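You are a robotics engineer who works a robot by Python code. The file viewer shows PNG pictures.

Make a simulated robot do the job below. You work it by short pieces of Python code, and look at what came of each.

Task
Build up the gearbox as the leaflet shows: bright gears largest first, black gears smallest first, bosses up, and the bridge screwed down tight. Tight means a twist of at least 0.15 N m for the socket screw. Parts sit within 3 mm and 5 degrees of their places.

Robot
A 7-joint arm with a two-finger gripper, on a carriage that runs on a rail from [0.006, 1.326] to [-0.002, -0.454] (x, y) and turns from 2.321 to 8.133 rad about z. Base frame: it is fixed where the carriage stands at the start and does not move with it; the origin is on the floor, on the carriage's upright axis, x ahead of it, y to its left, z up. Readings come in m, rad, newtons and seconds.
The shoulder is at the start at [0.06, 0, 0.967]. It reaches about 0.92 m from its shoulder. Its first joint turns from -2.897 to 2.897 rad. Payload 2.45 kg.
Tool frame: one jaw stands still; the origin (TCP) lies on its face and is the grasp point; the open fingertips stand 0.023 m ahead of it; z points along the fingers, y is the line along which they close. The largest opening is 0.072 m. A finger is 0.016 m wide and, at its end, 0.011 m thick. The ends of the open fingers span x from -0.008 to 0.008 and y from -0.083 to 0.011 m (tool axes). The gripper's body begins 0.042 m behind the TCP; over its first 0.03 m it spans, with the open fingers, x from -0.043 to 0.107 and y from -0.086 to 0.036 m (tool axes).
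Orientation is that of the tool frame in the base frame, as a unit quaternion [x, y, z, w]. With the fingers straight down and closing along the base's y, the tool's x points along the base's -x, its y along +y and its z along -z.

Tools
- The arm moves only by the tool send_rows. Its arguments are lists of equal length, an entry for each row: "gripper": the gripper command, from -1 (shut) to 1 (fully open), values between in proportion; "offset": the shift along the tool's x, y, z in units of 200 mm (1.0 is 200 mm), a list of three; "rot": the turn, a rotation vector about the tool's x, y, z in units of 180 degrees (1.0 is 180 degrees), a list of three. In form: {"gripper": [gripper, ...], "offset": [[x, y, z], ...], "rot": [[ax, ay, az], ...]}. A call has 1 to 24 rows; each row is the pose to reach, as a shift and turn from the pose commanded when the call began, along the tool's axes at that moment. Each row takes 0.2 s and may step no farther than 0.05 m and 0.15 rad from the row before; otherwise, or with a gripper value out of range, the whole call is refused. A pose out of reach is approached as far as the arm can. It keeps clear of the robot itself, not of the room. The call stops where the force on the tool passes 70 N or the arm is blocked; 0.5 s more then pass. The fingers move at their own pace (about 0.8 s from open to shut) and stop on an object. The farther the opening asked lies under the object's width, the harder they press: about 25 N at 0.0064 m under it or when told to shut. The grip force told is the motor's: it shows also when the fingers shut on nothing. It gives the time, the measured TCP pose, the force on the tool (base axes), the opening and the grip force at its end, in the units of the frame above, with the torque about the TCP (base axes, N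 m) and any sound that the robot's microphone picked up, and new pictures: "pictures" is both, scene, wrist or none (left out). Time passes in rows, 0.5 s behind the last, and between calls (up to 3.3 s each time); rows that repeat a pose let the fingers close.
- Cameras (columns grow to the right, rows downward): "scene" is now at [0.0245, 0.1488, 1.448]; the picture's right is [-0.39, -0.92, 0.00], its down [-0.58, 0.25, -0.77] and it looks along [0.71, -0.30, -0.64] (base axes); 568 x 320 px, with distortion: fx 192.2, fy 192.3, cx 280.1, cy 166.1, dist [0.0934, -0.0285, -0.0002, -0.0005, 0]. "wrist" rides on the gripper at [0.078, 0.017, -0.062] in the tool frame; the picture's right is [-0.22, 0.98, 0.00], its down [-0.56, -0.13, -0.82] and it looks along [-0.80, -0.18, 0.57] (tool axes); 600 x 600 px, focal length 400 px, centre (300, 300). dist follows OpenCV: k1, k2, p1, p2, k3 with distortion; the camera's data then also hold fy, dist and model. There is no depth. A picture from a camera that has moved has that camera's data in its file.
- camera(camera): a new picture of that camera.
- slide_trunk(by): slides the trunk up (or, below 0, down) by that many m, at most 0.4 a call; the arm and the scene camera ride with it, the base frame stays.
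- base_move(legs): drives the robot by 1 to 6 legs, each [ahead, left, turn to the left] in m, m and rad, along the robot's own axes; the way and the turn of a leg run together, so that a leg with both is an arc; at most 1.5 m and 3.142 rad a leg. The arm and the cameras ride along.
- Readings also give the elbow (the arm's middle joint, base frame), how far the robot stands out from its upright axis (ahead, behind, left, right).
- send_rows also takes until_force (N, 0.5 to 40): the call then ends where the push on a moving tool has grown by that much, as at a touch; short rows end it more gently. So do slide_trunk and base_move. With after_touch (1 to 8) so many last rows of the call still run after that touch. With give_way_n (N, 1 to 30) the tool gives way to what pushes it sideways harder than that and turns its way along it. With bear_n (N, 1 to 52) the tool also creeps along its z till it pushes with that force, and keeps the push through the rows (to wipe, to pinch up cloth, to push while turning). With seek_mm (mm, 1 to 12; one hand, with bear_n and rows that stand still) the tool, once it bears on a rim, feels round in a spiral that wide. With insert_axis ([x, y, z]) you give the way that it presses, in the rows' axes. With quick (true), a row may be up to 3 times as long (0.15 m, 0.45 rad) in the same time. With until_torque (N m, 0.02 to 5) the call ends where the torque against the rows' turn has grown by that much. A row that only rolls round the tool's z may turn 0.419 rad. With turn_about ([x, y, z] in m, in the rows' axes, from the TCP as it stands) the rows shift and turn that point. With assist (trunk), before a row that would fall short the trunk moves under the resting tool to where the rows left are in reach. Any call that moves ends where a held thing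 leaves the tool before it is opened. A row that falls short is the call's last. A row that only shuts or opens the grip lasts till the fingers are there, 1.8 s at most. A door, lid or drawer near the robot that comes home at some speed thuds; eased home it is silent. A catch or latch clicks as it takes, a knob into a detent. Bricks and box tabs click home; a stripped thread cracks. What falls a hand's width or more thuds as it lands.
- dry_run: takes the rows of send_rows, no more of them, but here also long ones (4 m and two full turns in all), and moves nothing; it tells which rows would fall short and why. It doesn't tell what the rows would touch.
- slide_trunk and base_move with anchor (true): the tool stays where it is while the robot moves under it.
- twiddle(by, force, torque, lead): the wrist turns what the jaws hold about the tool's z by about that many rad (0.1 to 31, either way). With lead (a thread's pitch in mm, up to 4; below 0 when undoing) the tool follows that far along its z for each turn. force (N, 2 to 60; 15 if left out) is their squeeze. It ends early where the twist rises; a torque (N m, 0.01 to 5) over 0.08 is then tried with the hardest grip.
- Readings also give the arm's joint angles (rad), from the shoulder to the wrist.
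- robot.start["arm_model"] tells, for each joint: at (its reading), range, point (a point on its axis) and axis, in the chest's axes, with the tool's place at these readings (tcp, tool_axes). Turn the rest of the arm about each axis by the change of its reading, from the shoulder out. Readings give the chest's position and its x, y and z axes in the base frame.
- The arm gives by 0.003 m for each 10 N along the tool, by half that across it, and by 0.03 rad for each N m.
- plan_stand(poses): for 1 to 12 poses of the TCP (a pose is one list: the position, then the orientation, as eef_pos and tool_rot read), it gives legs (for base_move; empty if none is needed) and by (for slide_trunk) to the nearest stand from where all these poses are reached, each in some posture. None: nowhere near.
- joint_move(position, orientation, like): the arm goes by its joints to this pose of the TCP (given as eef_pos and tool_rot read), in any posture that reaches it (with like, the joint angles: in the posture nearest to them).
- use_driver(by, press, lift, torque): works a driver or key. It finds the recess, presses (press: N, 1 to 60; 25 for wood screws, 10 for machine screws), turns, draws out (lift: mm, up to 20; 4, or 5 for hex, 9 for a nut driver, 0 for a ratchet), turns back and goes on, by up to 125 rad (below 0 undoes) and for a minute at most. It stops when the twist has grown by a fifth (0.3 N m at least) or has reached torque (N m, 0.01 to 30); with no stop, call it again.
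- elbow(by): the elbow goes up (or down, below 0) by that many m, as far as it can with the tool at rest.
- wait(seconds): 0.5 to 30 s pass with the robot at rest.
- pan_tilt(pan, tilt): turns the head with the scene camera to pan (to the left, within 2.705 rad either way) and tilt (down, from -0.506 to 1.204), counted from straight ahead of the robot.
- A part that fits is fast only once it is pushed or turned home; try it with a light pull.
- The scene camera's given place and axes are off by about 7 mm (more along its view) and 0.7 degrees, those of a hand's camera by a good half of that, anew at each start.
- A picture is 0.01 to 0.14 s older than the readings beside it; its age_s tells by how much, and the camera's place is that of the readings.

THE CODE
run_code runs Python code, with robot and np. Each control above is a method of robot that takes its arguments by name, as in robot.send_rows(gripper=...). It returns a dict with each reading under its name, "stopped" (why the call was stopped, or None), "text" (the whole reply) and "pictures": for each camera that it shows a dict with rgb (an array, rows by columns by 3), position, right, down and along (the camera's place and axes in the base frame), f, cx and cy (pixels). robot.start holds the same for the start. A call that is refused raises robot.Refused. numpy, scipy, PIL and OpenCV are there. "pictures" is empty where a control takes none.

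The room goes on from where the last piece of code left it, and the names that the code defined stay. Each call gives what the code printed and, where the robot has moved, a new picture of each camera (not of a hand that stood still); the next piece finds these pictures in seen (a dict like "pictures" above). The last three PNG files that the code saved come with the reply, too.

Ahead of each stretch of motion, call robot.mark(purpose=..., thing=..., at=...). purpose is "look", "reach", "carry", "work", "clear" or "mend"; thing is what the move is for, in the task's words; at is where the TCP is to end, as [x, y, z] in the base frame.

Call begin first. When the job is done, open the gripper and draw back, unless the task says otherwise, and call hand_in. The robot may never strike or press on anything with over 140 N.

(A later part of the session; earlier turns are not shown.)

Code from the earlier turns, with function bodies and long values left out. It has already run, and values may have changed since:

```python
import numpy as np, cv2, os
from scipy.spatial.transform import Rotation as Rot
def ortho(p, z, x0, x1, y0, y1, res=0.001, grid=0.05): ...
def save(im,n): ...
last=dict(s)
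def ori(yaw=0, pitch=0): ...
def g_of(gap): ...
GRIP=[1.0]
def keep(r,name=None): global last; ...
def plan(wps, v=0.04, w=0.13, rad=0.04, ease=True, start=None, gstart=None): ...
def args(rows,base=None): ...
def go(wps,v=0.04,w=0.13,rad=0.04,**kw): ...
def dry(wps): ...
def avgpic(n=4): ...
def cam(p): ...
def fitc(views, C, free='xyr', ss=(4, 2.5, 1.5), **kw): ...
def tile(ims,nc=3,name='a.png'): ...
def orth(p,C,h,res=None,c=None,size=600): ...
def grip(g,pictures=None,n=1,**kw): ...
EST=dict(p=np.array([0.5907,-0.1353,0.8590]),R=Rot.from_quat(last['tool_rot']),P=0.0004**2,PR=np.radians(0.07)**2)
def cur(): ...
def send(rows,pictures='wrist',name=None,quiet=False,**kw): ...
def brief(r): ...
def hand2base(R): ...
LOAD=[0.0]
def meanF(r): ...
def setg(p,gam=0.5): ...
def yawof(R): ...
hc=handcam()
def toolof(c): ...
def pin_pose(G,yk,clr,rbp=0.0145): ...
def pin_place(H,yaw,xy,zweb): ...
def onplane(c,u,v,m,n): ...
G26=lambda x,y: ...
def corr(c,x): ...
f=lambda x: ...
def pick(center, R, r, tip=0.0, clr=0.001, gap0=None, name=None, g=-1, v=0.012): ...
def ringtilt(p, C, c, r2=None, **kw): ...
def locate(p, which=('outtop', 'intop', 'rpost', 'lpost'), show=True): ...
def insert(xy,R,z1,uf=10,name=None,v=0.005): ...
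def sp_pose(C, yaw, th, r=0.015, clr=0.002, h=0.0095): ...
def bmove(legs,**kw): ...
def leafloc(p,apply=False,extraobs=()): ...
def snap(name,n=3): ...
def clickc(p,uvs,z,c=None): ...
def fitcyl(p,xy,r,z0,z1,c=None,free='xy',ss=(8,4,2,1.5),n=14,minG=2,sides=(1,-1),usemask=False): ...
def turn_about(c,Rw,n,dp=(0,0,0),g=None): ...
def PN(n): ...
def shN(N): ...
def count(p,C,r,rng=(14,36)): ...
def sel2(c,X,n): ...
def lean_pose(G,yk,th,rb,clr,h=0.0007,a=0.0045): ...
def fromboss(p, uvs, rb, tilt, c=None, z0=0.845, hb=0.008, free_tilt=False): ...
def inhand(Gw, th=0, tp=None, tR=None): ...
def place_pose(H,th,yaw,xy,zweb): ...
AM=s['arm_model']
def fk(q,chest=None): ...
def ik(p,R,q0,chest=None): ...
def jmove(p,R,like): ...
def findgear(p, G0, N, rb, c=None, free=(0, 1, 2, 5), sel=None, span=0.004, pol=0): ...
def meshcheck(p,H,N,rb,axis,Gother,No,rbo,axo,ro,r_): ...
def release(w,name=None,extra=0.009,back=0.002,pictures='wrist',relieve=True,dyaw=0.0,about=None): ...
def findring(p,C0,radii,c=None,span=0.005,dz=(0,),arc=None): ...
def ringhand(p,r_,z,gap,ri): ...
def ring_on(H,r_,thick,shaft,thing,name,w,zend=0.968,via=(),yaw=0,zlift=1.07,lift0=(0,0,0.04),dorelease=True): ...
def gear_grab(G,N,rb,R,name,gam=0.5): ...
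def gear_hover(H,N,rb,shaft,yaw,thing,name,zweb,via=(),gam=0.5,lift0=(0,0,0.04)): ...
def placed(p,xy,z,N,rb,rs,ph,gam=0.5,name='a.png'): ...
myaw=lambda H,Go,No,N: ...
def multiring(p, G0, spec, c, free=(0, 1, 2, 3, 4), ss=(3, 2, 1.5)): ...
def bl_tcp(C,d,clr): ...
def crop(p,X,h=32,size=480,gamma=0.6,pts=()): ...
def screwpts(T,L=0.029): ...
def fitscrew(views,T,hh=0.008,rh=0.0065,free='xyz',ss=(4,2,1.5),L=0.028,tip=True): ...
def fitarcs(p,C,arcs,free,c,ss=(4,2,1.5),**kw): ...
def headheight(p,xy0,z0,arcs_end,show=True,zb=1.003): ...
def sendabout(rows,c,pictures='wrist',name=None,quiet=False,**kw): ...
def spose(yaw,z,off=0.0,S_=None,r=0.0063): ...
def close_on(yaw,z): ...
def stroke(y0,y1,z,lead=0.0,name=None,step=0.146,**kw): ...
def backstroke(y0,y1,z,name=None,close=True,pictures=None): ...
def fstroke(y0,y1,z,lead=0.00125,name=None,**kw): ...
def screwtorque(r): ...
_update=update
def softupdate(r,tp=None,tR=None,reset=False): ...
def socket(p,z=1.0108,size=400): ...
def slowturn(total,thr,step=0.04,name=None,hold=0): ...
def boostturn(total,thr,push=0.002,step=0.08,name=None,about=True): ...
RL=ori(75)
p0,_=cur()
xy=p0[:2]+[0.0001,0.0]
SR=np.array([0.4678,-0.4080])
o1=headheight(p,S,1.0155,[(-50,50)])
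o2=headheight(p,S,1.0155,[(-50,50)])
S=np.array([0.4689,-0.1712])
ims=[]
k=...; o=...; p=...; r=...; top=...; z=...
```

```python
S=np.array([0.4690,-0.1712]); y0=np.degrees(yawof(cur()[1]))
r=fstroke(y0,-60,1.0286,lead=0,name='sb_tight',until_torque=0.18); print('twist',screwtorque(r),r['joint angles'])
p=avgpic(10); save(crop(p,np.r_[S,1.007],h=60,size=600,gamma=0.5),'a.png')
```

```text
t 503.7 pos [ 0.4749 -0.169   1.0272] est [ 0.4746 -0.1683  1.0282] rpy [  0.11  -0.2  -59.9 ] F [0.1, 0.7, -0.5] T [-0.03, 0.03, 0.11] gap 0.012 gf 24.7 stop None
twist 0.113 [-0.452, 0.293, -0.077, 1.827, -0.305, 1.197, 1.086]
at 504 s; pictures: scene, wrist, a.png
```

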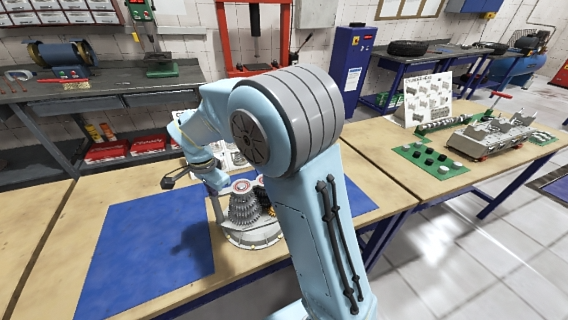

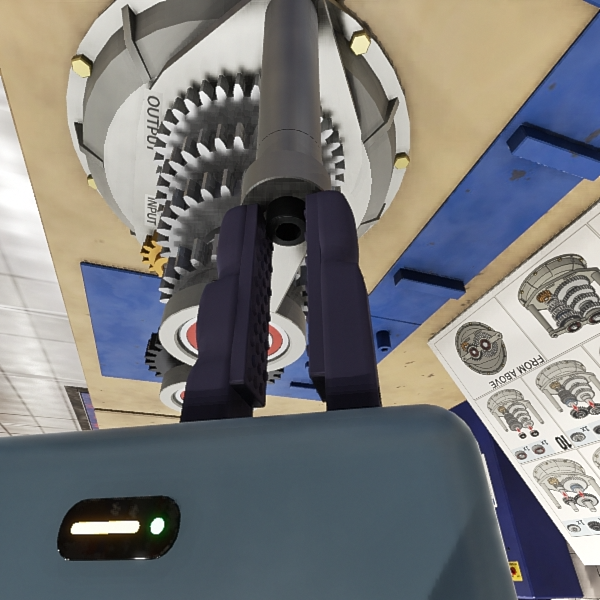

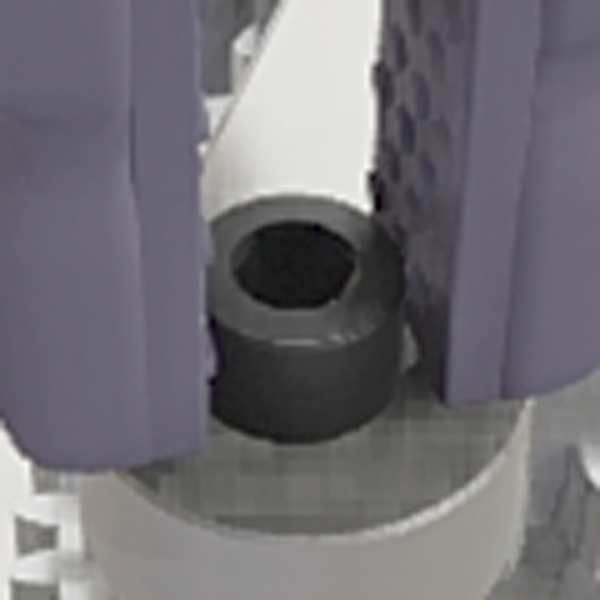

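```python
p0,Rc=cur(); ctr0=p0+Rc.apply([0,-0.0061,0]); print(ctr0)
pb=p0+Rc.apply([0,-0.0035,0])
rows=[(p0+(pb-p0)*u_,Rc,-1) for u_ in(0.4,0.8,1,1,1)]
r=keep(robot.send_rows(**args(rows),pictures='wrist'),'sb_push'); EST['p']=pb; EST['true']=np.array(r['eef_pos']); brief(r)
print('F tool',Rc.inv().apply(meanF(r)).round(1),'moved',(Rc.inv().apply(np.array(r['eef_pos'])-p0)*1000).round(1))
p=avgpic(6); tile([crop(PN('sb_tight'),np.r_[S,1.007],h=90,size=600,gamma=0.5),crop(p,np.r_[S,1.007],h=90,size=600,gamma=0.5)],2,'a.png')
```

```text
[ 0.4693 -0.1713  1.0282]
t 504.7 pos [ 0.4747 -0.1691  1.0272] est [ 0.4715 -0.17    1.0282] rpy [  0.37  -0.18 -60.  ] F [9.2, 5.5, 0.2] T [0.06, -0.07, 0.09] gap 0.012 gf 25.1 stop None
   | mean force: [9.18, 5.87, 0.23]
F tool [ 0.5 10.9 -0.2] moved [-0.8 -0.3  1.1]
at 505 s; pictures: scene, wrist, a.png
```

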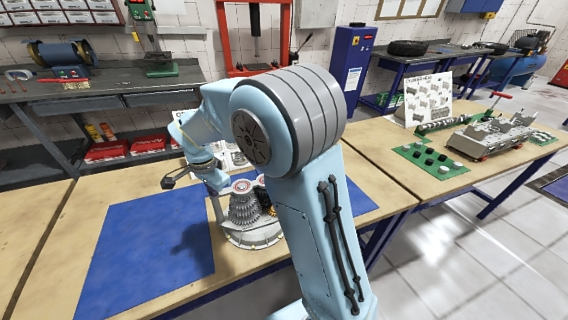

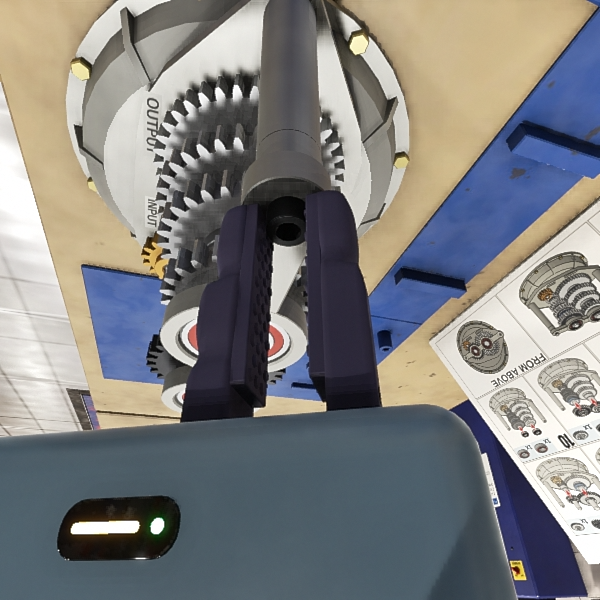

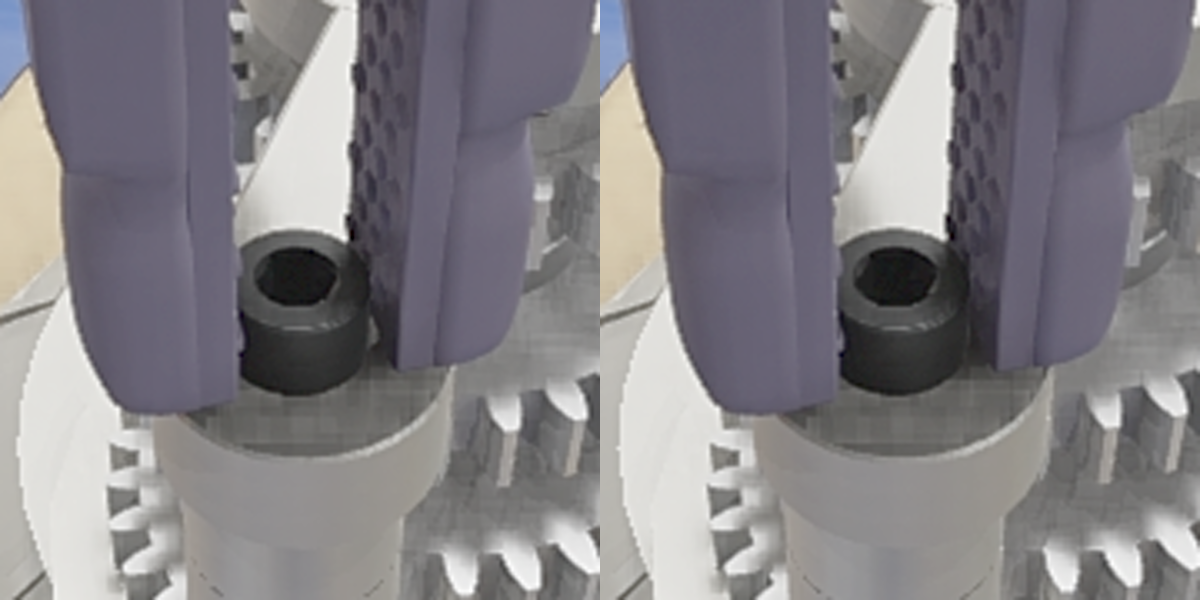

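```python
p0,Rc=cur(); rows=[]
for k in range(1,8):
    Rn=Rc*Rot.from_rotvec([0,0,0.09*k]); u_=min(1,k/3)
    rows.append((ctr0+Rn.apply([-0.0022*u_,0.0061-0.0035-0.002*u_,0]),Rn,-1))
r=keep(robot.send_rows(**args(rows),pictures='wrist'),'sb_boost'); EST['p']=rows[-1][0]; EST['R']=rows[-1][1]; EST['true']=np.array(r['eef_pos']); brief(r)
Rm=Rot.from_quat(r['tool_rot']); print('F tool',Rm.inv().apply(r['contact_force']).round(1),'T tool',Rm.inv().apply(r['torque']).round(3),'twist',screwtorque(r))
p=avgpic(8); setg(p,0.5)
Hh,par_,ims=fitscrew([(p,hc)],[0,-0.006,-0.0175],hh=0.0077,free='xy',ss=(5,3,1.5))
r=keep(robot.wait(seconds=0.5)); print('F tool',Rm.inv().apply(meanF(r)).round(1),'T tool',Rm.inv().apply(r['torque']).round(3),'twist',screwtorque(r))
tile(ims,1,'a.png')
```

```text
t 506.5 pos [ 0.4739 -0.1739  1.028 ] est [ 0.4696 -0.1736  1.0282] rpy [  0.48   0.19 -96.  ] F [14.6, 3.8, -0.4] T [0.1, -0.32, 0.05] gap 0.0116 gf 24.7 stop None
F tool [ 5.3 14.1  0.5] T tool [-0.308  0.133 -0.05 ] twist 0.083
[-0.0021 -0.0057 -0.0175] {'h': 0.0077, 'r': 0.0065} 25 0.28
F tool [ 4.2 13.   0.1] T tool [-0.328  0.135  0.   ] twist 0.027
at 507 s; pictures: scene, wrist, a.png
```

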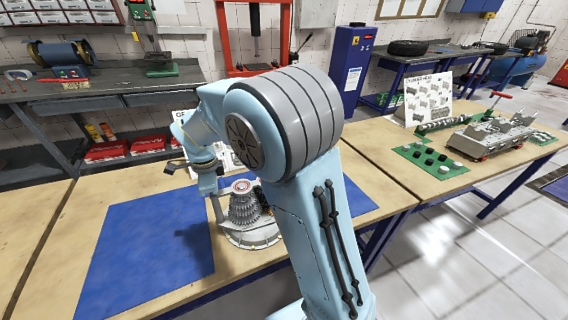

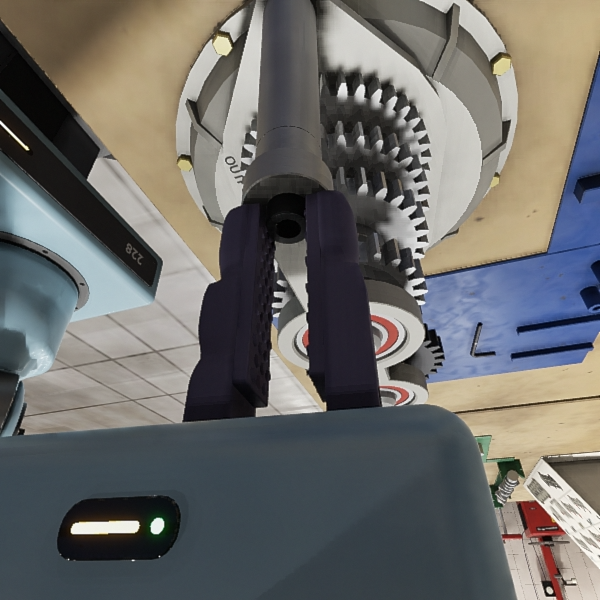

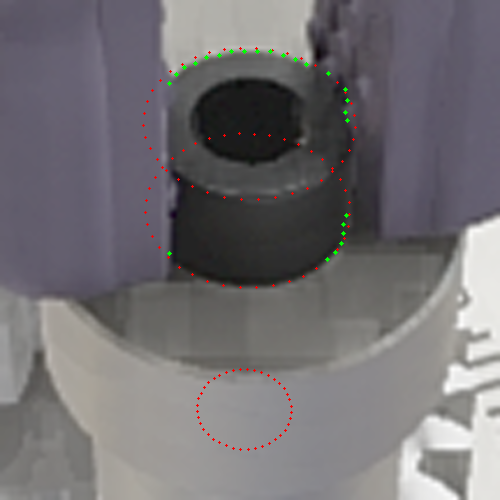

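```python
update=_update
p0,Rc=cur(); g1=g_of(0.022); pn=np.r_[0.4693,-0.1712,1.0282]+Rc.apply([0,0.0061,0]); pa=pn+Rc.apply([0,0.004,0])
robot.mark(purpose='clear',thing='socket screw',at=[float(pa[0]),float(pa[1]),1.056])
r=send([((p0+pn)/2,Rc,-1),(pn,Rc,-1),(pn,Rc,g1),(pa,Rc,g1),(pa+[0,0,0.010],Rc,g1),(pa+[0,0,0.024],Rc,g1)],name='sb_rel')
p=avgpic(24); save(crop(p,np.r_[S,1.007],h=50,size=600,gamma=0.5),'a.png'); SL=np.array([0.4690,-0.1712])
def Rkey(psi):
    s_,c_=np.sin(np.radians(psi)),np.cos(np.radians(psi)); return Rot.from_matrix(np.array([[s_,-c_,0],[0,0,-1],[c_,s_,0]]).T)
KT=np.array([-0.040,0.030,0.0207])
def kpose(Sxy,psi,ztip): R=Rkey(psi); return np.r_[Sxy,ztip]-R.apply(KT),R
rng=np.random.default_rng(0); rg=np.array(AM['range'])
def postures(p,R,chest,n=25):
    out=[]
    for i in range(n):
        q0=np.array([0,0.3,0,1.8,0,0,0])+rng.normal(size=7)*[0.6,0.4,0.6,0.3,1.6,1.2,1.6]
        q,e=ik(p,R,q0,chest)
        if e<1e-3:
            P=fk(q,chest)[2]; out.append((np.min(np.minimum(q-rg[:,0],rg[:,1]-q)),P[3][2],q))
    return out
ch=np.array(last['chest position'])
for nm,Sxy,ps in(('R',SR,(0,30,60,90,120)),('L',SL,(-10,-40,-70,-100))):
    for psi in ps:
        o=postures(*kpose(Sxy,psi,1.007),ch,14); o=[x for x in o if x[1]>1.2]; o.sort(key=lambda x:abs(x[2][6])+0.5*abs(x[2][4]))
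        print(nm,psi,[(round(x[0],2),round(x[1],2),x[2].round(2).tolist()) for x in o[:2]])
```

```text
t 508.7 pos [ 0.4801 -0.1718  1.0536] est [ 0.4796 -0.1722  1.0526] rpy [  0.     0.   -96.16] F [-0.4, -0.3, -0.5] T [0.01, 0.0, -0.01] gap 0.0215 gf 0.0 stop None
R 0 []
R 30 [(np.float64(0.0), np.float64(1.27), [-0.22, 0.72, -1.17, 2.44, 0.22, -2.86, 0.3]), (np.float64(0.13), np.float64(1.32), [0.05, 0.49, -0.75, 2.44, -0.39, -2.2, -0.37])]
R 60 [(np.float64(0.24), np.float64(1.28), [0.16, 0.63, -0.66, 2.09, -0.48, -2.62, 0.0]), (np.float64(0.47), np.float64(1.3), [0.7, 0.53, 0.06, 2.09, -1.05, -1.96, -0.41])]
R 90 [(np.float64(0.39), np.float64(1.26), [0.53, 0.68, -0.02, 1.76, -1.03, -2.48, 0.02]), (np.float64(0.57), np.float64(1.26), [0.67, 0.69, 0.19, 1.76, -1.22, -2.29, -0.06])]
R 120 [(np.float64(0.0), np.float64(1.21), [0.6, 0.84, 0.36, 1.48, -0.53, 2.86, 1.04]), (np.float64(0.0), np.float64(1.21), [0.61, 0.84, 0.36, 1.48, -0.53, 2.86, 1.04])]
L -10 []
L -40 [(np.float64(0.22), np.float64(1.32), [-0.83, 0.42, 0.04, 2.35, -2.21, 1.93, 0.57]), (np.float64(0.22), np.float64(1.32), [-0.64, 0.43, 0.27, 2.35, 2.24, -2.07, -1.24])]
L -70 [(np.float64(0.57), np.float64(1.27), [-1.35, 0.68, -0.68, 2.0, -1.55, 1.81, 0.31]), (np.float64(0.57), np.float64(1.29), [-1.02, 0.59, -0.22, 2.0, -1.84, 2.15, 0.26])]
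L -100 [(np.float64(0.47), np.float64(1.21), [-1.19, 0.86, -0.72, 1.64, -1.54, 2.39, -0.2])]
at 509 s; pictures: scene, wrist, a.png
```

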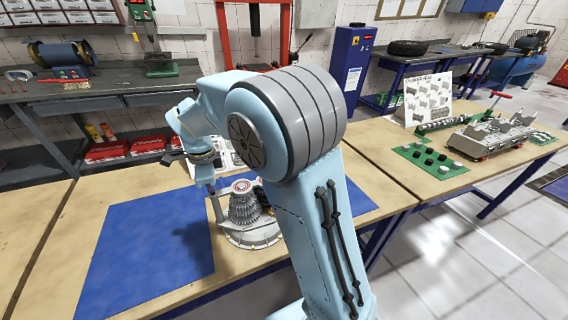

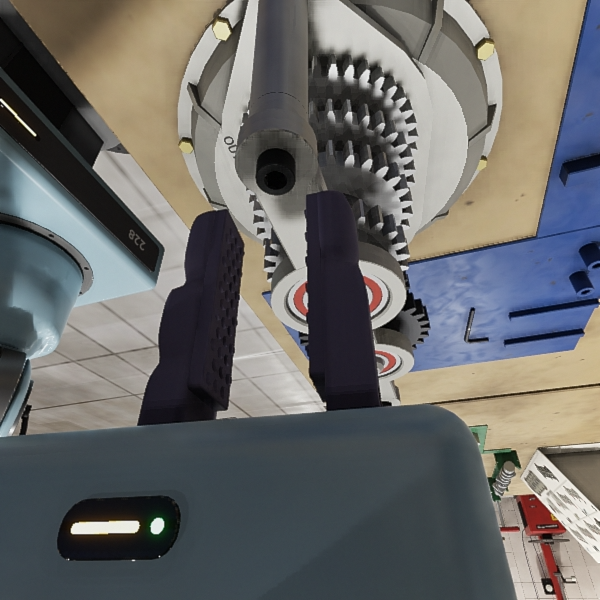

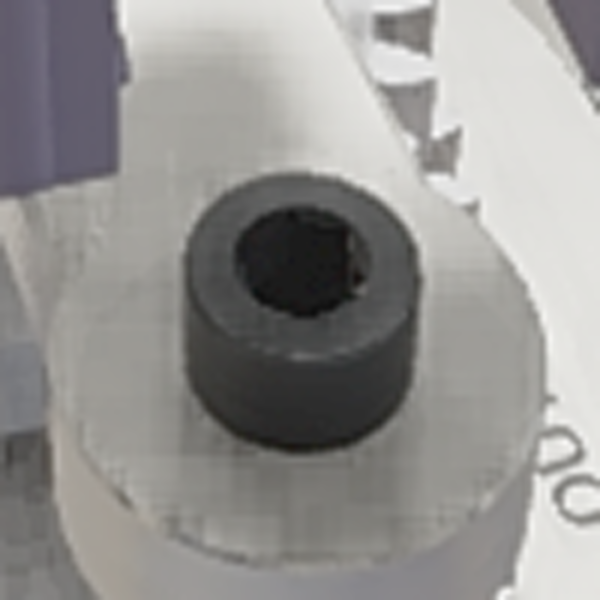

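```python
def ikn(p,R,q0,chest):
    q,e=ik(p,R,q0,chest)
    # settle: stay near mid-range for the wrist and upper-arm roll
    for it in range(3):
        q,e=ik(p,R,q*[1,1,0.7,1,0.9,0.9,0.9],chest)
    return q,e
res={}
for nm,Sxy in(('R',SR),('L',SL)):
    for by in(-0.34,-0.17,0.0,0.15):
        line=[]
        for psi in(-100,-70,-50,-30,-10,20,60,90):
            chs=np.array([0,by,0.968]); best=None
            for q0 in([-0.8,0.5,-0.2,2,-1.8,2.1,0.3],[0.5,0.5,0,2,1.2,2.3,-2.5],[0.5,0.5,0,2,-2.2,2.0,1.2]):
                q,e=ikn(*kpose(Sxy,psi,1.007),q0,chs)
                if e<1e-3 and q[5]>0:
                    m=np.min(np.minimum(q-rg[:,0],rg[:,1]-q))
                    if best is None or m>best[0]: best=(m,q)
            res[nm,by,psi]=best
            if best and best[0]>0.25: print(nm,by,psi,round(best[0],2),best[1].round(2),'elbow',fk(best[1],chs)[2][3].round(2))
```

```text
R -0.34 -100 0.45 [-0.69  0.56 -0.46  2.11 -1.69  1.96  0.37] elbow [ 0.26 -0.2   1.29]
R -0.34 60 0.33 [ 0.2   0.6  -0.6   2.1   0.56  2.53  1.06] elbow [ 0.31 -0.41  1.28]
R -0.17 -100 0.38 [-0.3   0.53 -0.48  2.18 -1.91  1.66  0.57] elbow [ 0.29 -0.12  1.3 ]
R -0.17 20 0.35 [ 1.89  1.46  1.7   2.15 -0.38  0.1  -2.65] elbow [-0.03 -0.56  1.02]
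R -0.17 60 0.25 [ 0.72  0.75 -0.28  1.65  0.32  2.61  1.19] elbow [ 0.28 -0.38  1.24]
R 0.0 -100 0.54 [ 0.1   0.61 -0.48  2.03 -2.12  1.39  0.69] elbow [ 0.32 -0.04  1.28]
R 0.0 -70 0.3 [ 1.61  1.41  1.68  2.27  2.42  2.41 -0.89] elbow [ 0.08 -0.4   1.04]
R 0.15 -100 0.68 [ 0.42  0.75 -0.45  1.71 -2.18  1.16  0.7 ] elbow [0.33 0.01 1.24]
L -0.34 -100 0.44 [-1.18  0.84 -0.68  1.64 -1.58  2.42 -0.2 ] elbow [ 0.21 -0.05  1.22]
L -0.34 -70 0.57 [-1.15  0.6  -0.4   2.   -1.74  2.03  0.29] elbow [ 0.18 -0.11  1.28]
L -0.34 -50 0.33 [-1.1   0.48 -0.27  2.24 -1.96  1.85  0.53] elbow [ 0.17 -0.15  1.31]
L -0.34 90 0.34 [-0.39  0.64 -0.62  2.03  0.65  2.52  1.13] elbow [ 0.32 -0.26  1.27]
L -0.17 -100 0.55 [-0.83  0.61 -0.48  2.02 -1.64  2.09  0.25] elbow [0.25 0.01 1.28]
L -0.17 60 0.35 [-0.04  0.58 -0.72  2.22  0.7   2.5   1.06] elbow [ 0.31 -0.18  1.29]
L -0.17 90 0.26 [ 0.2   0.65 -0.31  1.88  0.23  2.6   1.04] elbow [ 0.33 -0.24  1.27]
L 0.0 -100 0.39 [-0.46  0.53 -0.47  2.18 -1.82  1.77  0.5 ] elbow [0.28 0.09 1.3 ]
L 0.0 60 0.28 [ 0.53  0.68 -0.41  1.84  0.4   2.58  1.12] elbow [ 0.3  -0.16  1.26]
L 0.15 -100 0.43 [-0.1   0.56 -0.49  2.13 -2.02  1.52  0.64] elbow [0.3  0.16 1.29]
at 509 s; pictures: none, as the robot has not moved
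```

```python
p0,Rc=cur()
rows=[(p0,Rc*Rot.from_rotvec([0,0,0.002*k]),GRIP[0]) for k in range(1,7)]
r=send(rows,pictures=None,until_torque=0.02)
```

```text
t 510.0 pos [ 0.48   -0.1719  1.0534] est [ 0.4797 -0.1721  1.0528] rpy [  0.08   0.09 -96.65] F [0.5, 0.6, 0.8] T [-0.02, 0.01, 0.01] gap 0.0215 gf 0.1 stop None
at 510 s; pictures: scene, wrist
```

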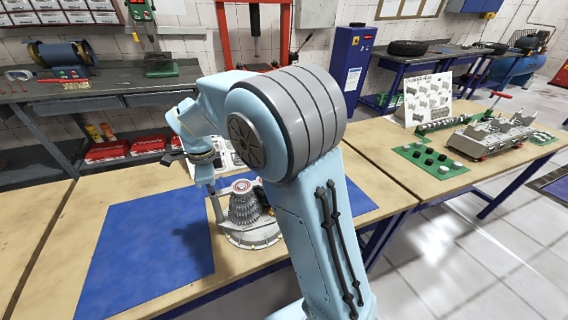

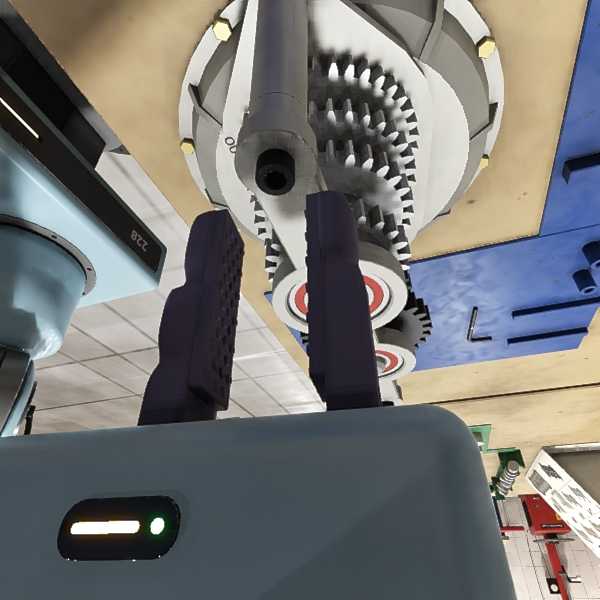

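```python
S=SR.copy(); p0,Rc=cur()
P1,R1=spose(-60,1.058,0.003); P2,_=spose(-60,1.040,0.003); P3,_=spose(-60,1.0282,0.002)
robot.mark(purpose='reach',thing='socket screw',at=[float(v) for v in P3])
rows=plan([(p0+[0,-0.03,0.008],ori(-92),g1),(P1,R1,g1),(P2,R1,g1),(P3,R1,g1)],v=0.035,rad=0.015)
r=send(rows+[rows[-1]],name='sa2_dn'); p=avgpic(10); setg(p,0.5)
Hh,par_,ims=fitscrew([(p,hc)],[0,-0.008,-0.0175],hh=0.0077,free='xy',ss=(4,2,1.5))
o=headheight(p,S,1.0108,[(-50,50)])
tile([cv2.resize(ims[0],(700,700)),o[2]],2,'a.png')
```

```text
t 512.2 pos [ 0.4751 -0.4043  1.0279] est [ 0.4752 -0.4046  1.0281] rpy [ -0.06   0.1  -60.26] F [0.5, -0.2, -0.2] T [-0.01, 0.0, 0.03] gap 0.0215 gf 0.0 stop None
[-0.0012 -0.0077 -0.0175] {'h': 0.0077, 'r': 0.0065} 36 0.25
[ 0.4679 -0.408   1.0101] {'h': 0.0077, 'r': 0.0065} 36 0.26
end [ 0.4679 -0.408   1.003   0.0137] (20, 0.32) head top over bridge 7.05 mm
at 512 s; pictures: scene, wrist, a.png
```

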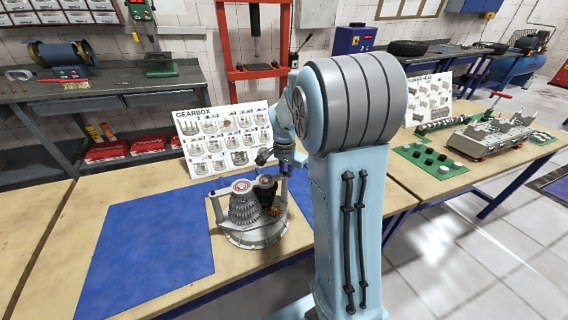

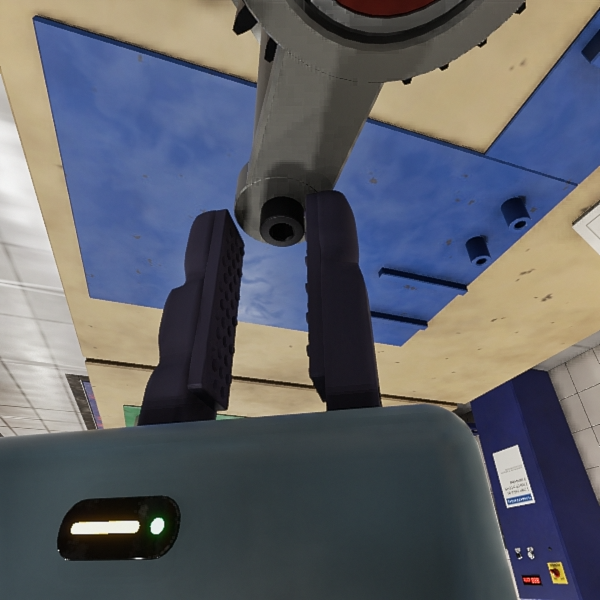

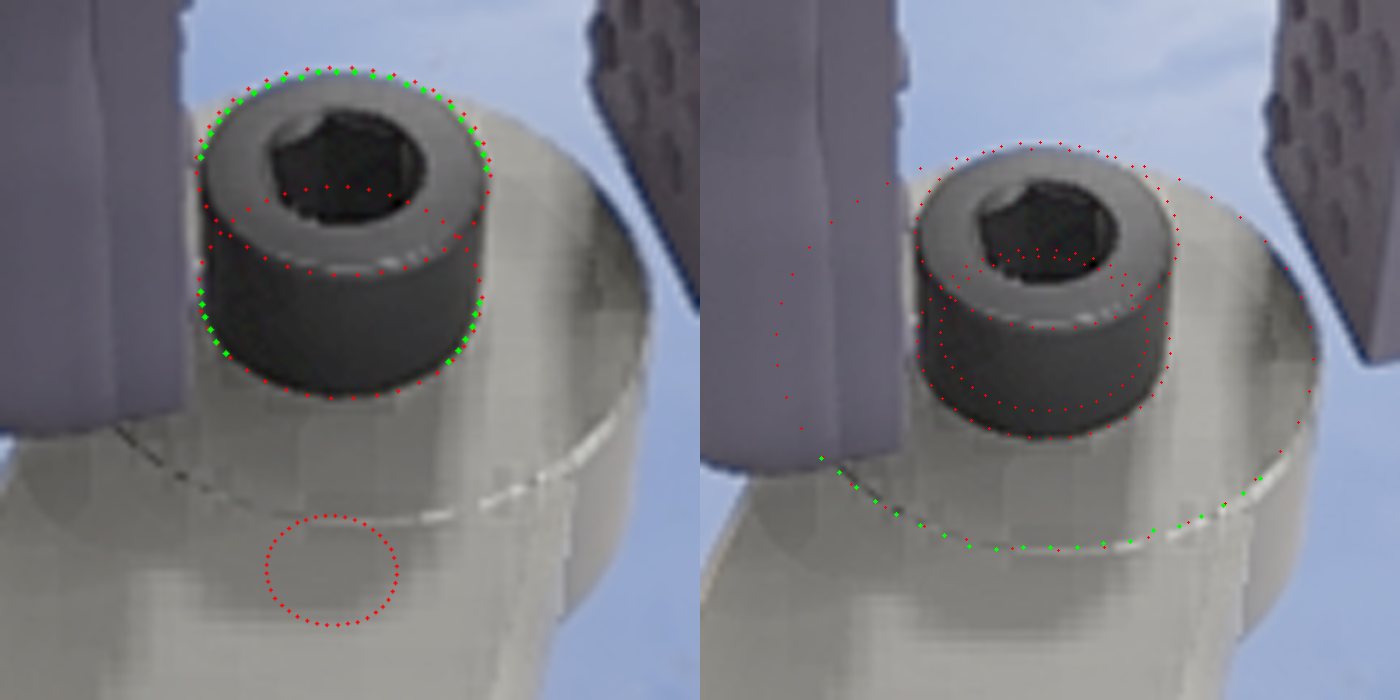

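```python
p0,Rc=cur(); pg=p0+hand2base(Rc).apply([-0.0006,-0.0015,0])
robot.mark(purpose='work',thing='socket screw',at=[float(v) for v in pg])
r=send([(pg,Rc,GRIP[0]),(pg,Rc,-1),(pg,Rc,-1)],pictures=None)
r=slowturn(0.48,0.155,step=0.08,name='sa2_t1'); print(r['text'][:300])
p=avgpic(12); tile([socket(PN(n),1.0105) for n in('sa2_dn','sa2_t1','sa_rel')],3,'a.png')
```

```text
t 513.3 pos [ 0.4741 -0.4053  1.028 ] est [ 0.4738 -0.405   1.0281] rpy [ -0.16   0.04 -59.9 ] F [-0.7, -1.6, -0.2] T [-0.02, -0.04, 0.04] gap 0.0117 gf 24.8 stop None
   | mean force: [-0.45, -0.89, 0.19]
t 516.0 pos [ 0.4743 -0.4074  1.0282] est [ 0.4744 -0.4076  1.0283] rpy [  0.08  -0.08 -87.32] F [0.7, -0.9, 0.2] T [0.0, -0.01, 0.11] gap 0.0117 gf 25.0 stop None
twist 0.104
time_s: 516.0
eef_pos: [0.4743, -0.4074, 1.0282]
tool_rot: [0.69, 0.723, 0.0, 0.001]
contact_force: [0.7, -0.9, 0.2]
torque: [0.0, -0.01, 0.11]
finger_gap: 0.0117
grip_force: 25.0
joint angles: [-0.127, 0.239, -0.346, 1.925, -0.222, 1.161, 0.949]
elbow: [0.191, -0.3321, 1.3527]
joints allow a turn a
at 516 s; pictures: scene, wrist, a.png
```

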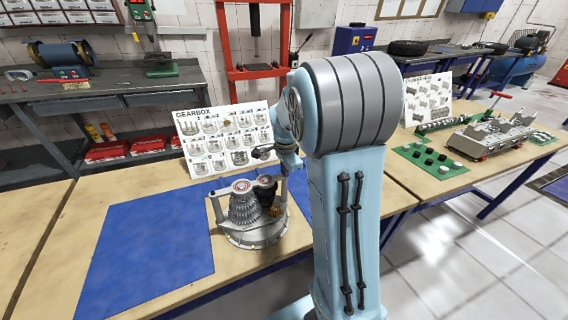

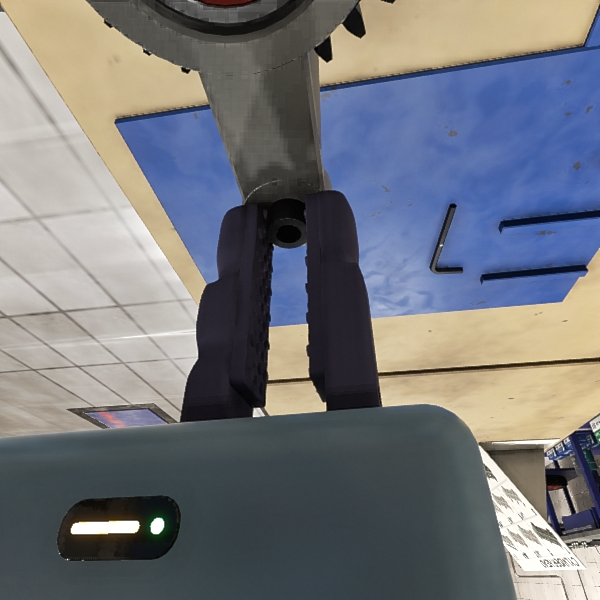

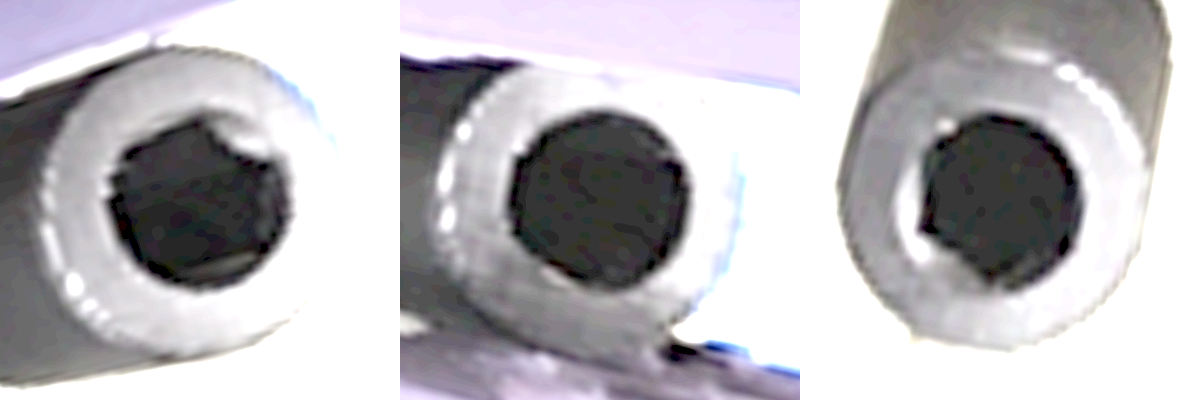

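```python
def socket2(p,Sxy,z=1.0105,size=500):
    setg(p,0.5); c=cam(p)
    C,E,q=fitc([p],[Sxy[0],Sxy[1],z,0.0037],'xy',ss=(4,2,1.5),pol=1,minG=1,usemask=False)
    T,par,_=fitscrew([(p,c)],[C[0],C[1],z],hh=0.0077,free='xy',ss=(2,1.5))
    o=orth(p,T,0.007,size=size).astype(float); g=o.mean(2); lo,hi=np.percentile(g[size//4:3*size//4,size//4:3*size//4],[1,95])
    o=np.ascontiguousarray((255*np.clip((o-lo)/(hi-lo),0,1)**0.55).astype(np.uint8))
    for a_ in range(0,360,10):
        d=np.array([-np.sin(np.radians(a_)),-np.cos(np.radians(a_))]); r0=0.0046 if a_%30 else 0.0042
        cv2.line(o,tuple((size/2+d*r0/0.014*size).astype(int)),tuple((size/2+d*0.005/0.014*size).astype(int)),(255,0,0),1)
        if a_%30==0: cv2.putText(o,str(a_),tuple((size/2+d*0.0058/0.014*size+[-12,5]).astype(int)),0,0.45,(255,0,0),1)
    return o
tile([socket2(PN(n),s_) for n,s_ in(('sb_rel',SL),('sb_boost',SL),('sb_push',SL),('sa2_dn',SR),('sa_rel',SR),('sa2_t1',SR))],3,'a.png')
KT=np.array([-0.060,0.030,0.0207])
def bestpost(p,R,chs,n=12,sign=0):
    out=[]
    for i in range(n):
        az=np.arctan2(p[1]-chs[1],p[0]-0.06)
        q0=np.array([-az,0.5,0,1.8,0,0,0])+rng.uniform(-1,1,7)*[0.5,0.3,0.6,0.3,2.6,2.6,2.6]
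        q,e=ik(p,R,q0,chs)
        if e<1e-3 and fk(q,chs)[2][3][2]>chs[2]+0.17 and q[5]*sign>=0: out.append((np.min(np.minimum(q-rg[:,0],rg[:,1]-q)),q))
    return max(out,key=lambda x:x[0]) if out else None
for by in(-0.45,-0.34,0.0,0.2,0.35):
    for psi in(88,58,28,-2,-32,-58):
        b=bestpost(*kpose(SR,psi,1.007),np.array([0,by,0.968]),14)
        if b and b[0]>0.3: print('R',by,psi,round(b[0],2),b[1].round(2))
```

```text
[ 0.4692 -0.1705  1.0105] {'h': 0.0077, 'r': 0.0065} 36 0.17
[ 0.4687 -0.1711  1.0105] {'h': 0.0077, 'r': 0.0065} 25 0.27
[ 0.4691 -0.1702  1.0105] {'h': 0.0077, 'r': 0.0065} 26 0.19
[ 0.4679 -0.4075  1.0105] {'h': 0.0077, 'r': 0.0065} 36 0.21
[ 0.4692 -0.4088  1.0105] {'h': 0.0077, 'r': 0.0065} 35 0.21
[ 0.4682 -0.4081  1.0105] {'h': 0.0077, 'r': 0.0065} 24 0.16
R -0.45 88 0.67 [ 0.62  0.65  0.39  1.89 -1.33 -1.88 -0.3 ]
R -0.45 58 0.32 [0.71 0.48 0.34 2.24 1.16 1.63 1.5 ]
R -0.34 88 0.84 [1.18 1.   1.08 1.71 0.24 1.58 2.17]
R -0.34 58 0.51 [ 0.65  0.55 -0.01  2.05  0.83  1.99  1.45]
R 0.0 28 1.17 [ 1.36  0.89  0.39  1.37 -1.31 -1.69 -0.11]
R 0.0 -2 0.73 [ 1.07  0.65 -0.12  1.84  1.48  1.62  1.72]
R 0.0 -32 0.39 [ 0.51  0.59 -0.69  2.18 -0.05 -1.59 -0.54]
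R 0.2 -32 1.08 [ 0.94  0.85 -0.47  1.48 -0.37 -1.32 -0.38]
R 0.2 -58 0.83 [ 0.75  0.75 -0.5   1.73  0.14 -1.04 -0.87]
R 0.35 -58 1.02 [ 1.17  1.   -0.03  1.06 -0.21 -0.6  -1.08]
at 516 s; pictures: a.png
```

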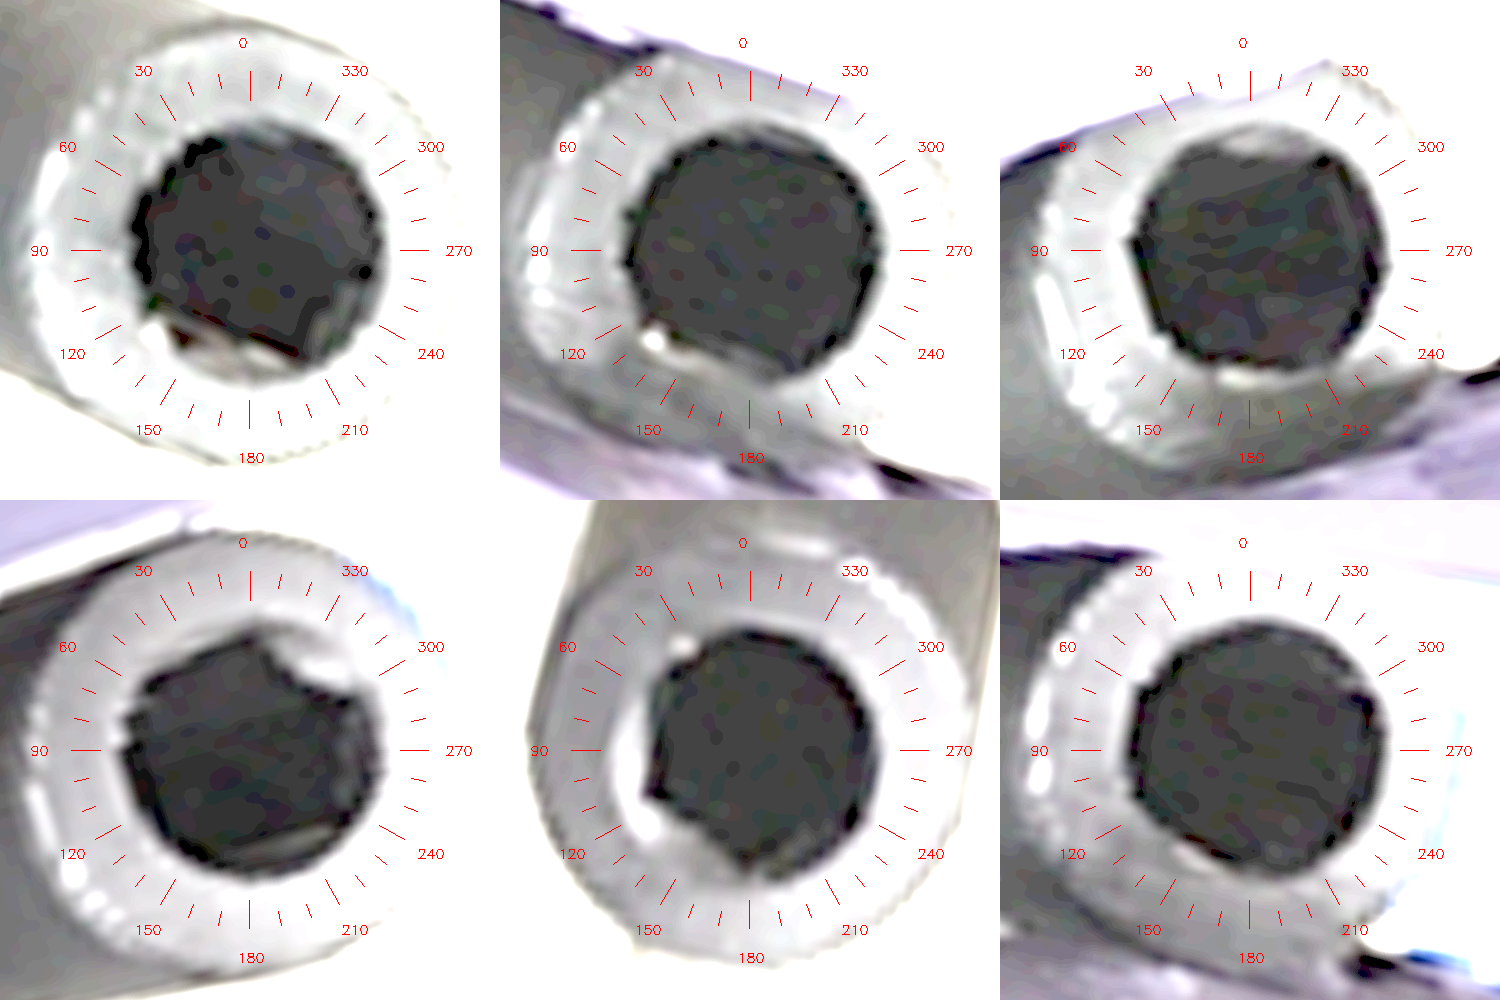

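```python
p0,Rc=cur(); pa=p0+Rc.apply([0,0.004,0]); RK=ori(-95.8)
KG=np.array([0.5782,-0.612,0.8275]); pre=np.r_[KG[:2],0.872]+RK.apply([0,0.0065,0])
robot.mark(purpose='clear',thing='socket screw',at=[float(pa[0]),float(pa[1]),1.05])
r=send([(p0,Rc,g1),(pa,Rc,g1),(pa+[0,0,0.010],Rc,g1),(pa+[0,0,0.022],Rc,g1)],name='sa2_rel'); p=avgpic(24); im1=socket2(p,SR)
wps=[((0.49,-0.45,1.052),ori(-90),g_of(0.02)),((0.57,-0.59,0.98),RK,g_of(0.018)),(pre+[0,0,0.03],RK,g_of(0.018)),(pre,RK,g_of(0.018))]
dry(wps)
robot.mark(purpose='reach',thing='hex key',at=[float(pre[0]),float(pre[1]),0.849])
r=go(wps,v=0.04,rad=0.035,name='key_pre'); p=avgpic(8); print(r['joint angles'])
save(im1,'c.png')
o=ortho({**cam(p),'rgb':p['rgb']},0.8305,0.555,0.625,-0.69,-0.57,res=0.0001,grid=0.01); save((255*(o/255.)**0.6).astype(np.uint8),'a.png')
save(cv2.resize(np.ascontiguousarray(p['rgb'][::-1,::-1]),None,fx=2,fy=2,interpolation=cv2.INTER_CUBIC),'b.png')
```

```text
t 517.4 pos [ 0.4774 -0.4071  1.0505] est [ 0.4781 -0.4072  1.0503] rpy [  0.16  -0.17 -87.41] F [0.0, -0.5, 0.0] T [0.02, 0.0, 0.02] gap 0.0219 gf 0.1 stop None
[ 0.4684 -0.4081  1.0105] {'h': 0.0077, 'r': 0.0065} 36 0.17
every row is in reach
t 519.9 pos [ 0.5839 -0.6127  0.8721] est [ 0.5844 -0.6127  0.8719] rpy [ -0.09   0.24 -95.92] F [0.9, -0.1, -0.3] T [0.03, -0.01, 0.05] gap 0.018 gf 0.1 stop None
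[0.279, 0.819, -0.342, 1.457, 0.024, 1.08, 0.67]
at 520 s; pictures: scene, wrist, c.png, a.png, b.png
```

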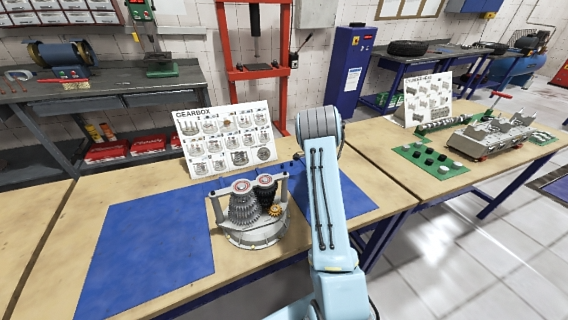

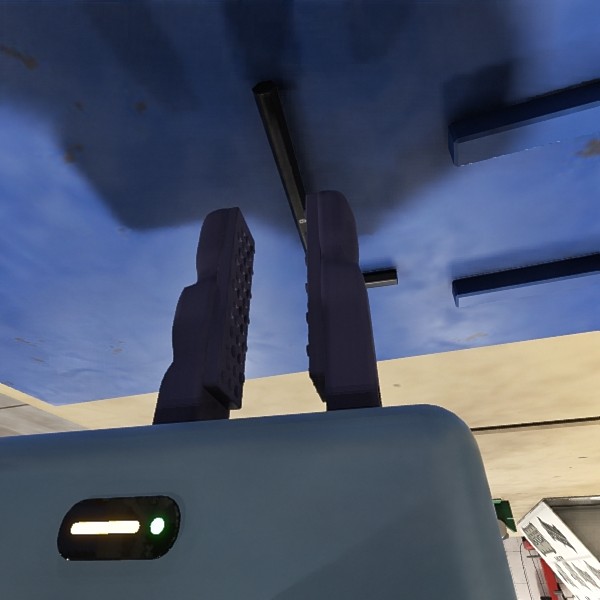

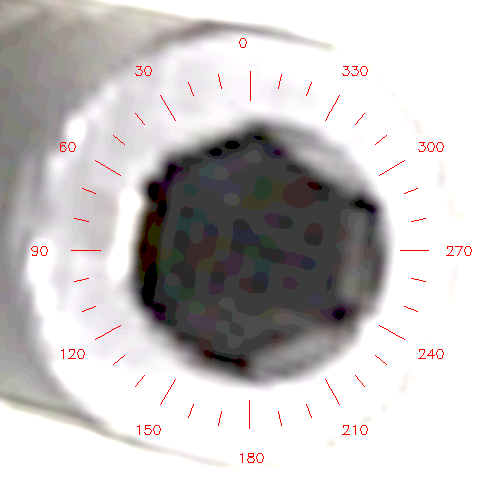

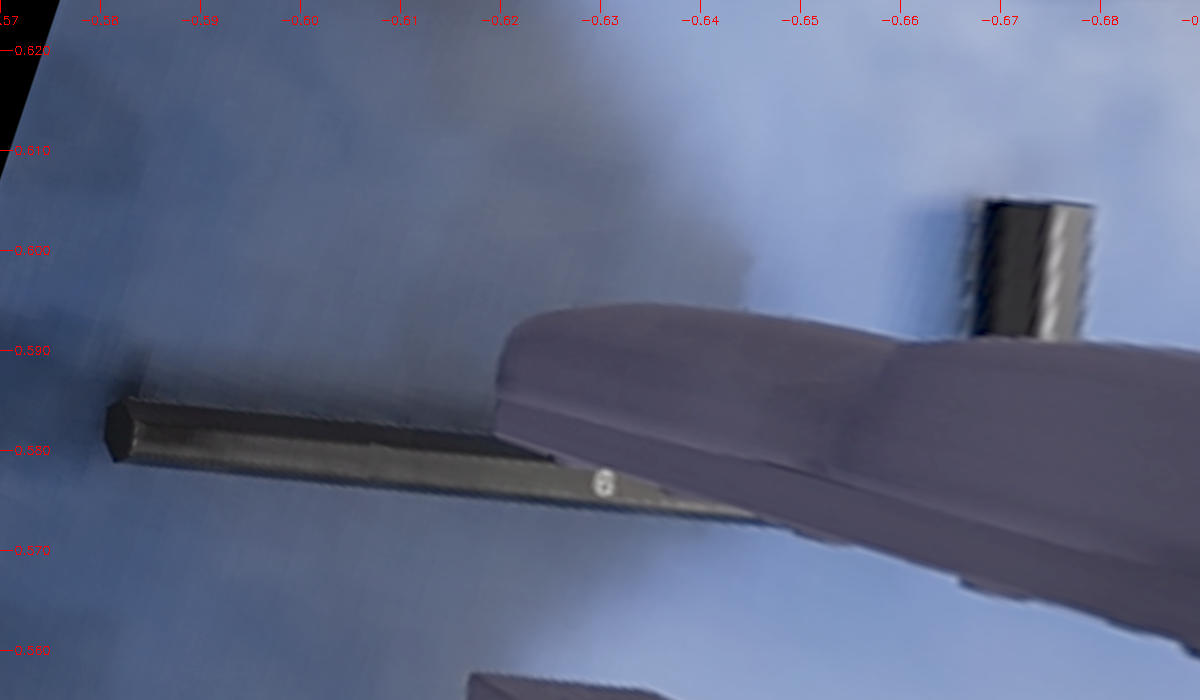

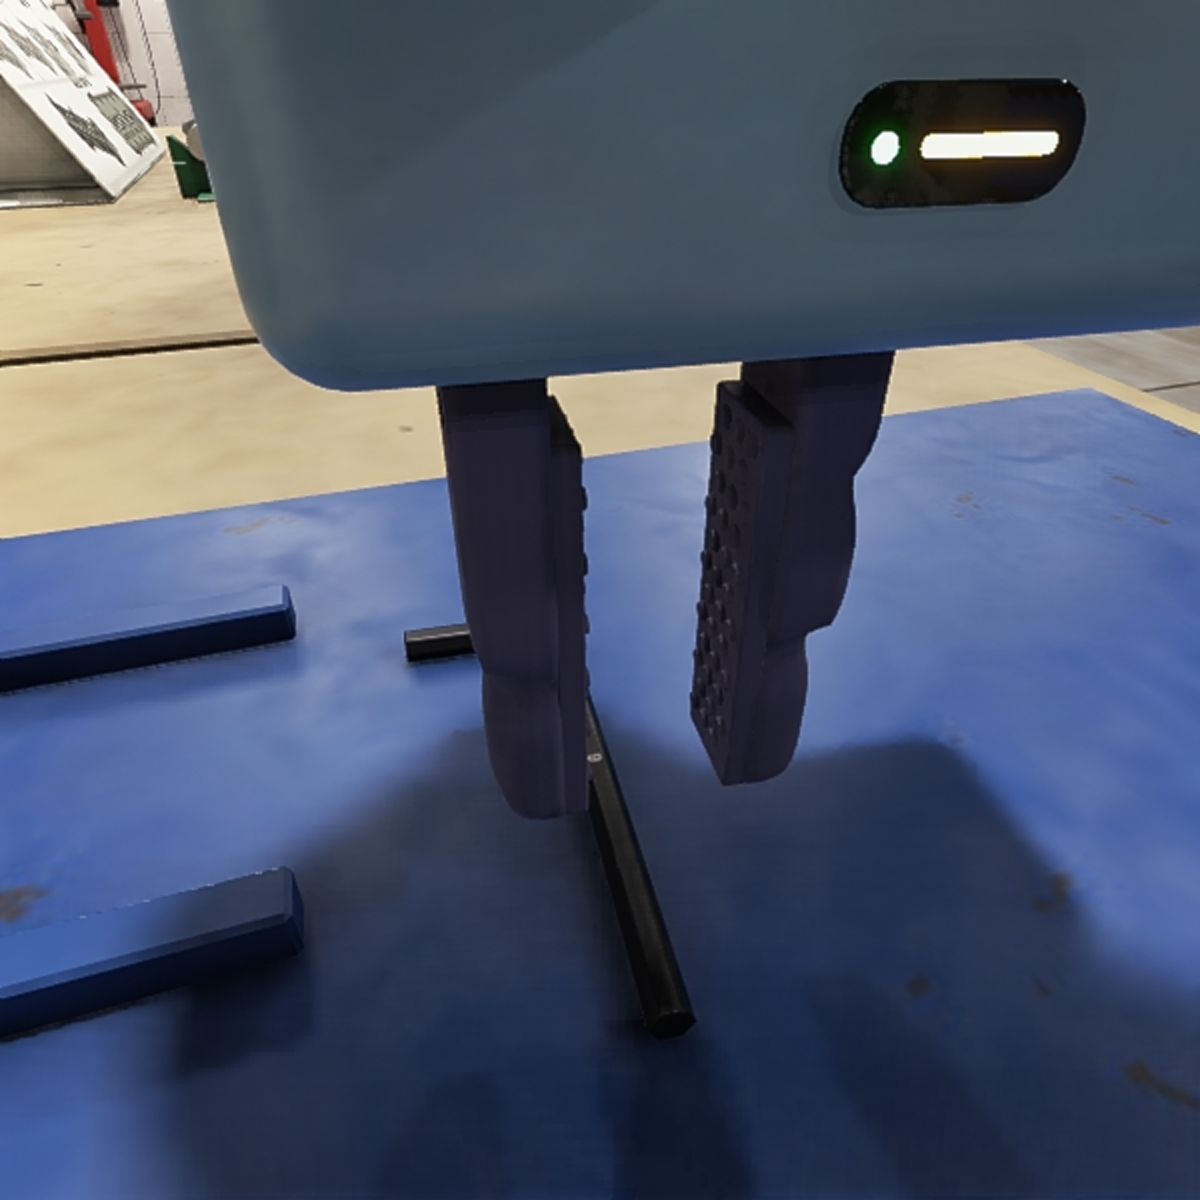

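```python
tg=np.r_[0.5784,-0.6120,0]+RK.apply([0,0.0047,0])
r=go([((tg[0]+0.0008,tg[1],0.856),RK,g_of(0.016))],v=0.012,pictures=None)
r=insert(tg[:2],RK,0.8465,uf=3,name='key_dn',v=0.002)
p=avgpic(6)
if r['stopped'] and cur()[0][2]<0.8505:
    r=grip(-1,pictures='wrist',name='key_g'); p=avgpic(8)
save(cv2.resize((255*(np.ascontiguousarray(p['rgb'][::-1,::-1])[250:550,130:430]/255.)**0.55).astype(np.uint8),None,fx=4,fy=4,interpolation=cv2.INTER_CUBIC),'b.png')
```

```text
t 520.9 pos [ 0.584  -0.6131  0.8561] est [ 0.5839 -0.6127  0.856 ] rpy [ -0.09   0.24 -95.92] F [-0.3, -0.9, -0.1] T [-0.02, 0.03, -0.02] gap 0.0155 gf 0.0 stop None
t 522.6 pos [ 0.5822 -0.6117  0.8489] est [ 0.582  -0.612   0.8484] rpy [ -0.22  -0.42 -95.84] F [-0.5, -0.3, -0.6] T [-0.04, 0.0, -0.04] gap 0.0155 gf 0.0 stop stopped in row 6: the force on the tool changed by as much as was asked; the commanded pose now lies on the row's line, as far along as the tool got
   | stopped in row 6: the force on the tool changed by as much as was asked; the commanded pose now lies on the row's line, as far along as the tool got
t 523.1 pos [ 0.5822 -0.6117  0.8489] est [ 0.582  -0.612   0.8484] rpy [ -0.22  -0.42 -95.84] F [-1.2, 0.0, 0.1] T [0.01, 0.0, 0.0] gap 0.0073 gf 24.8 stop None
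   | mean force: [-0.05, -0.06, -0.1]
at 523 s; pictures: scene, wrist, b.png
```

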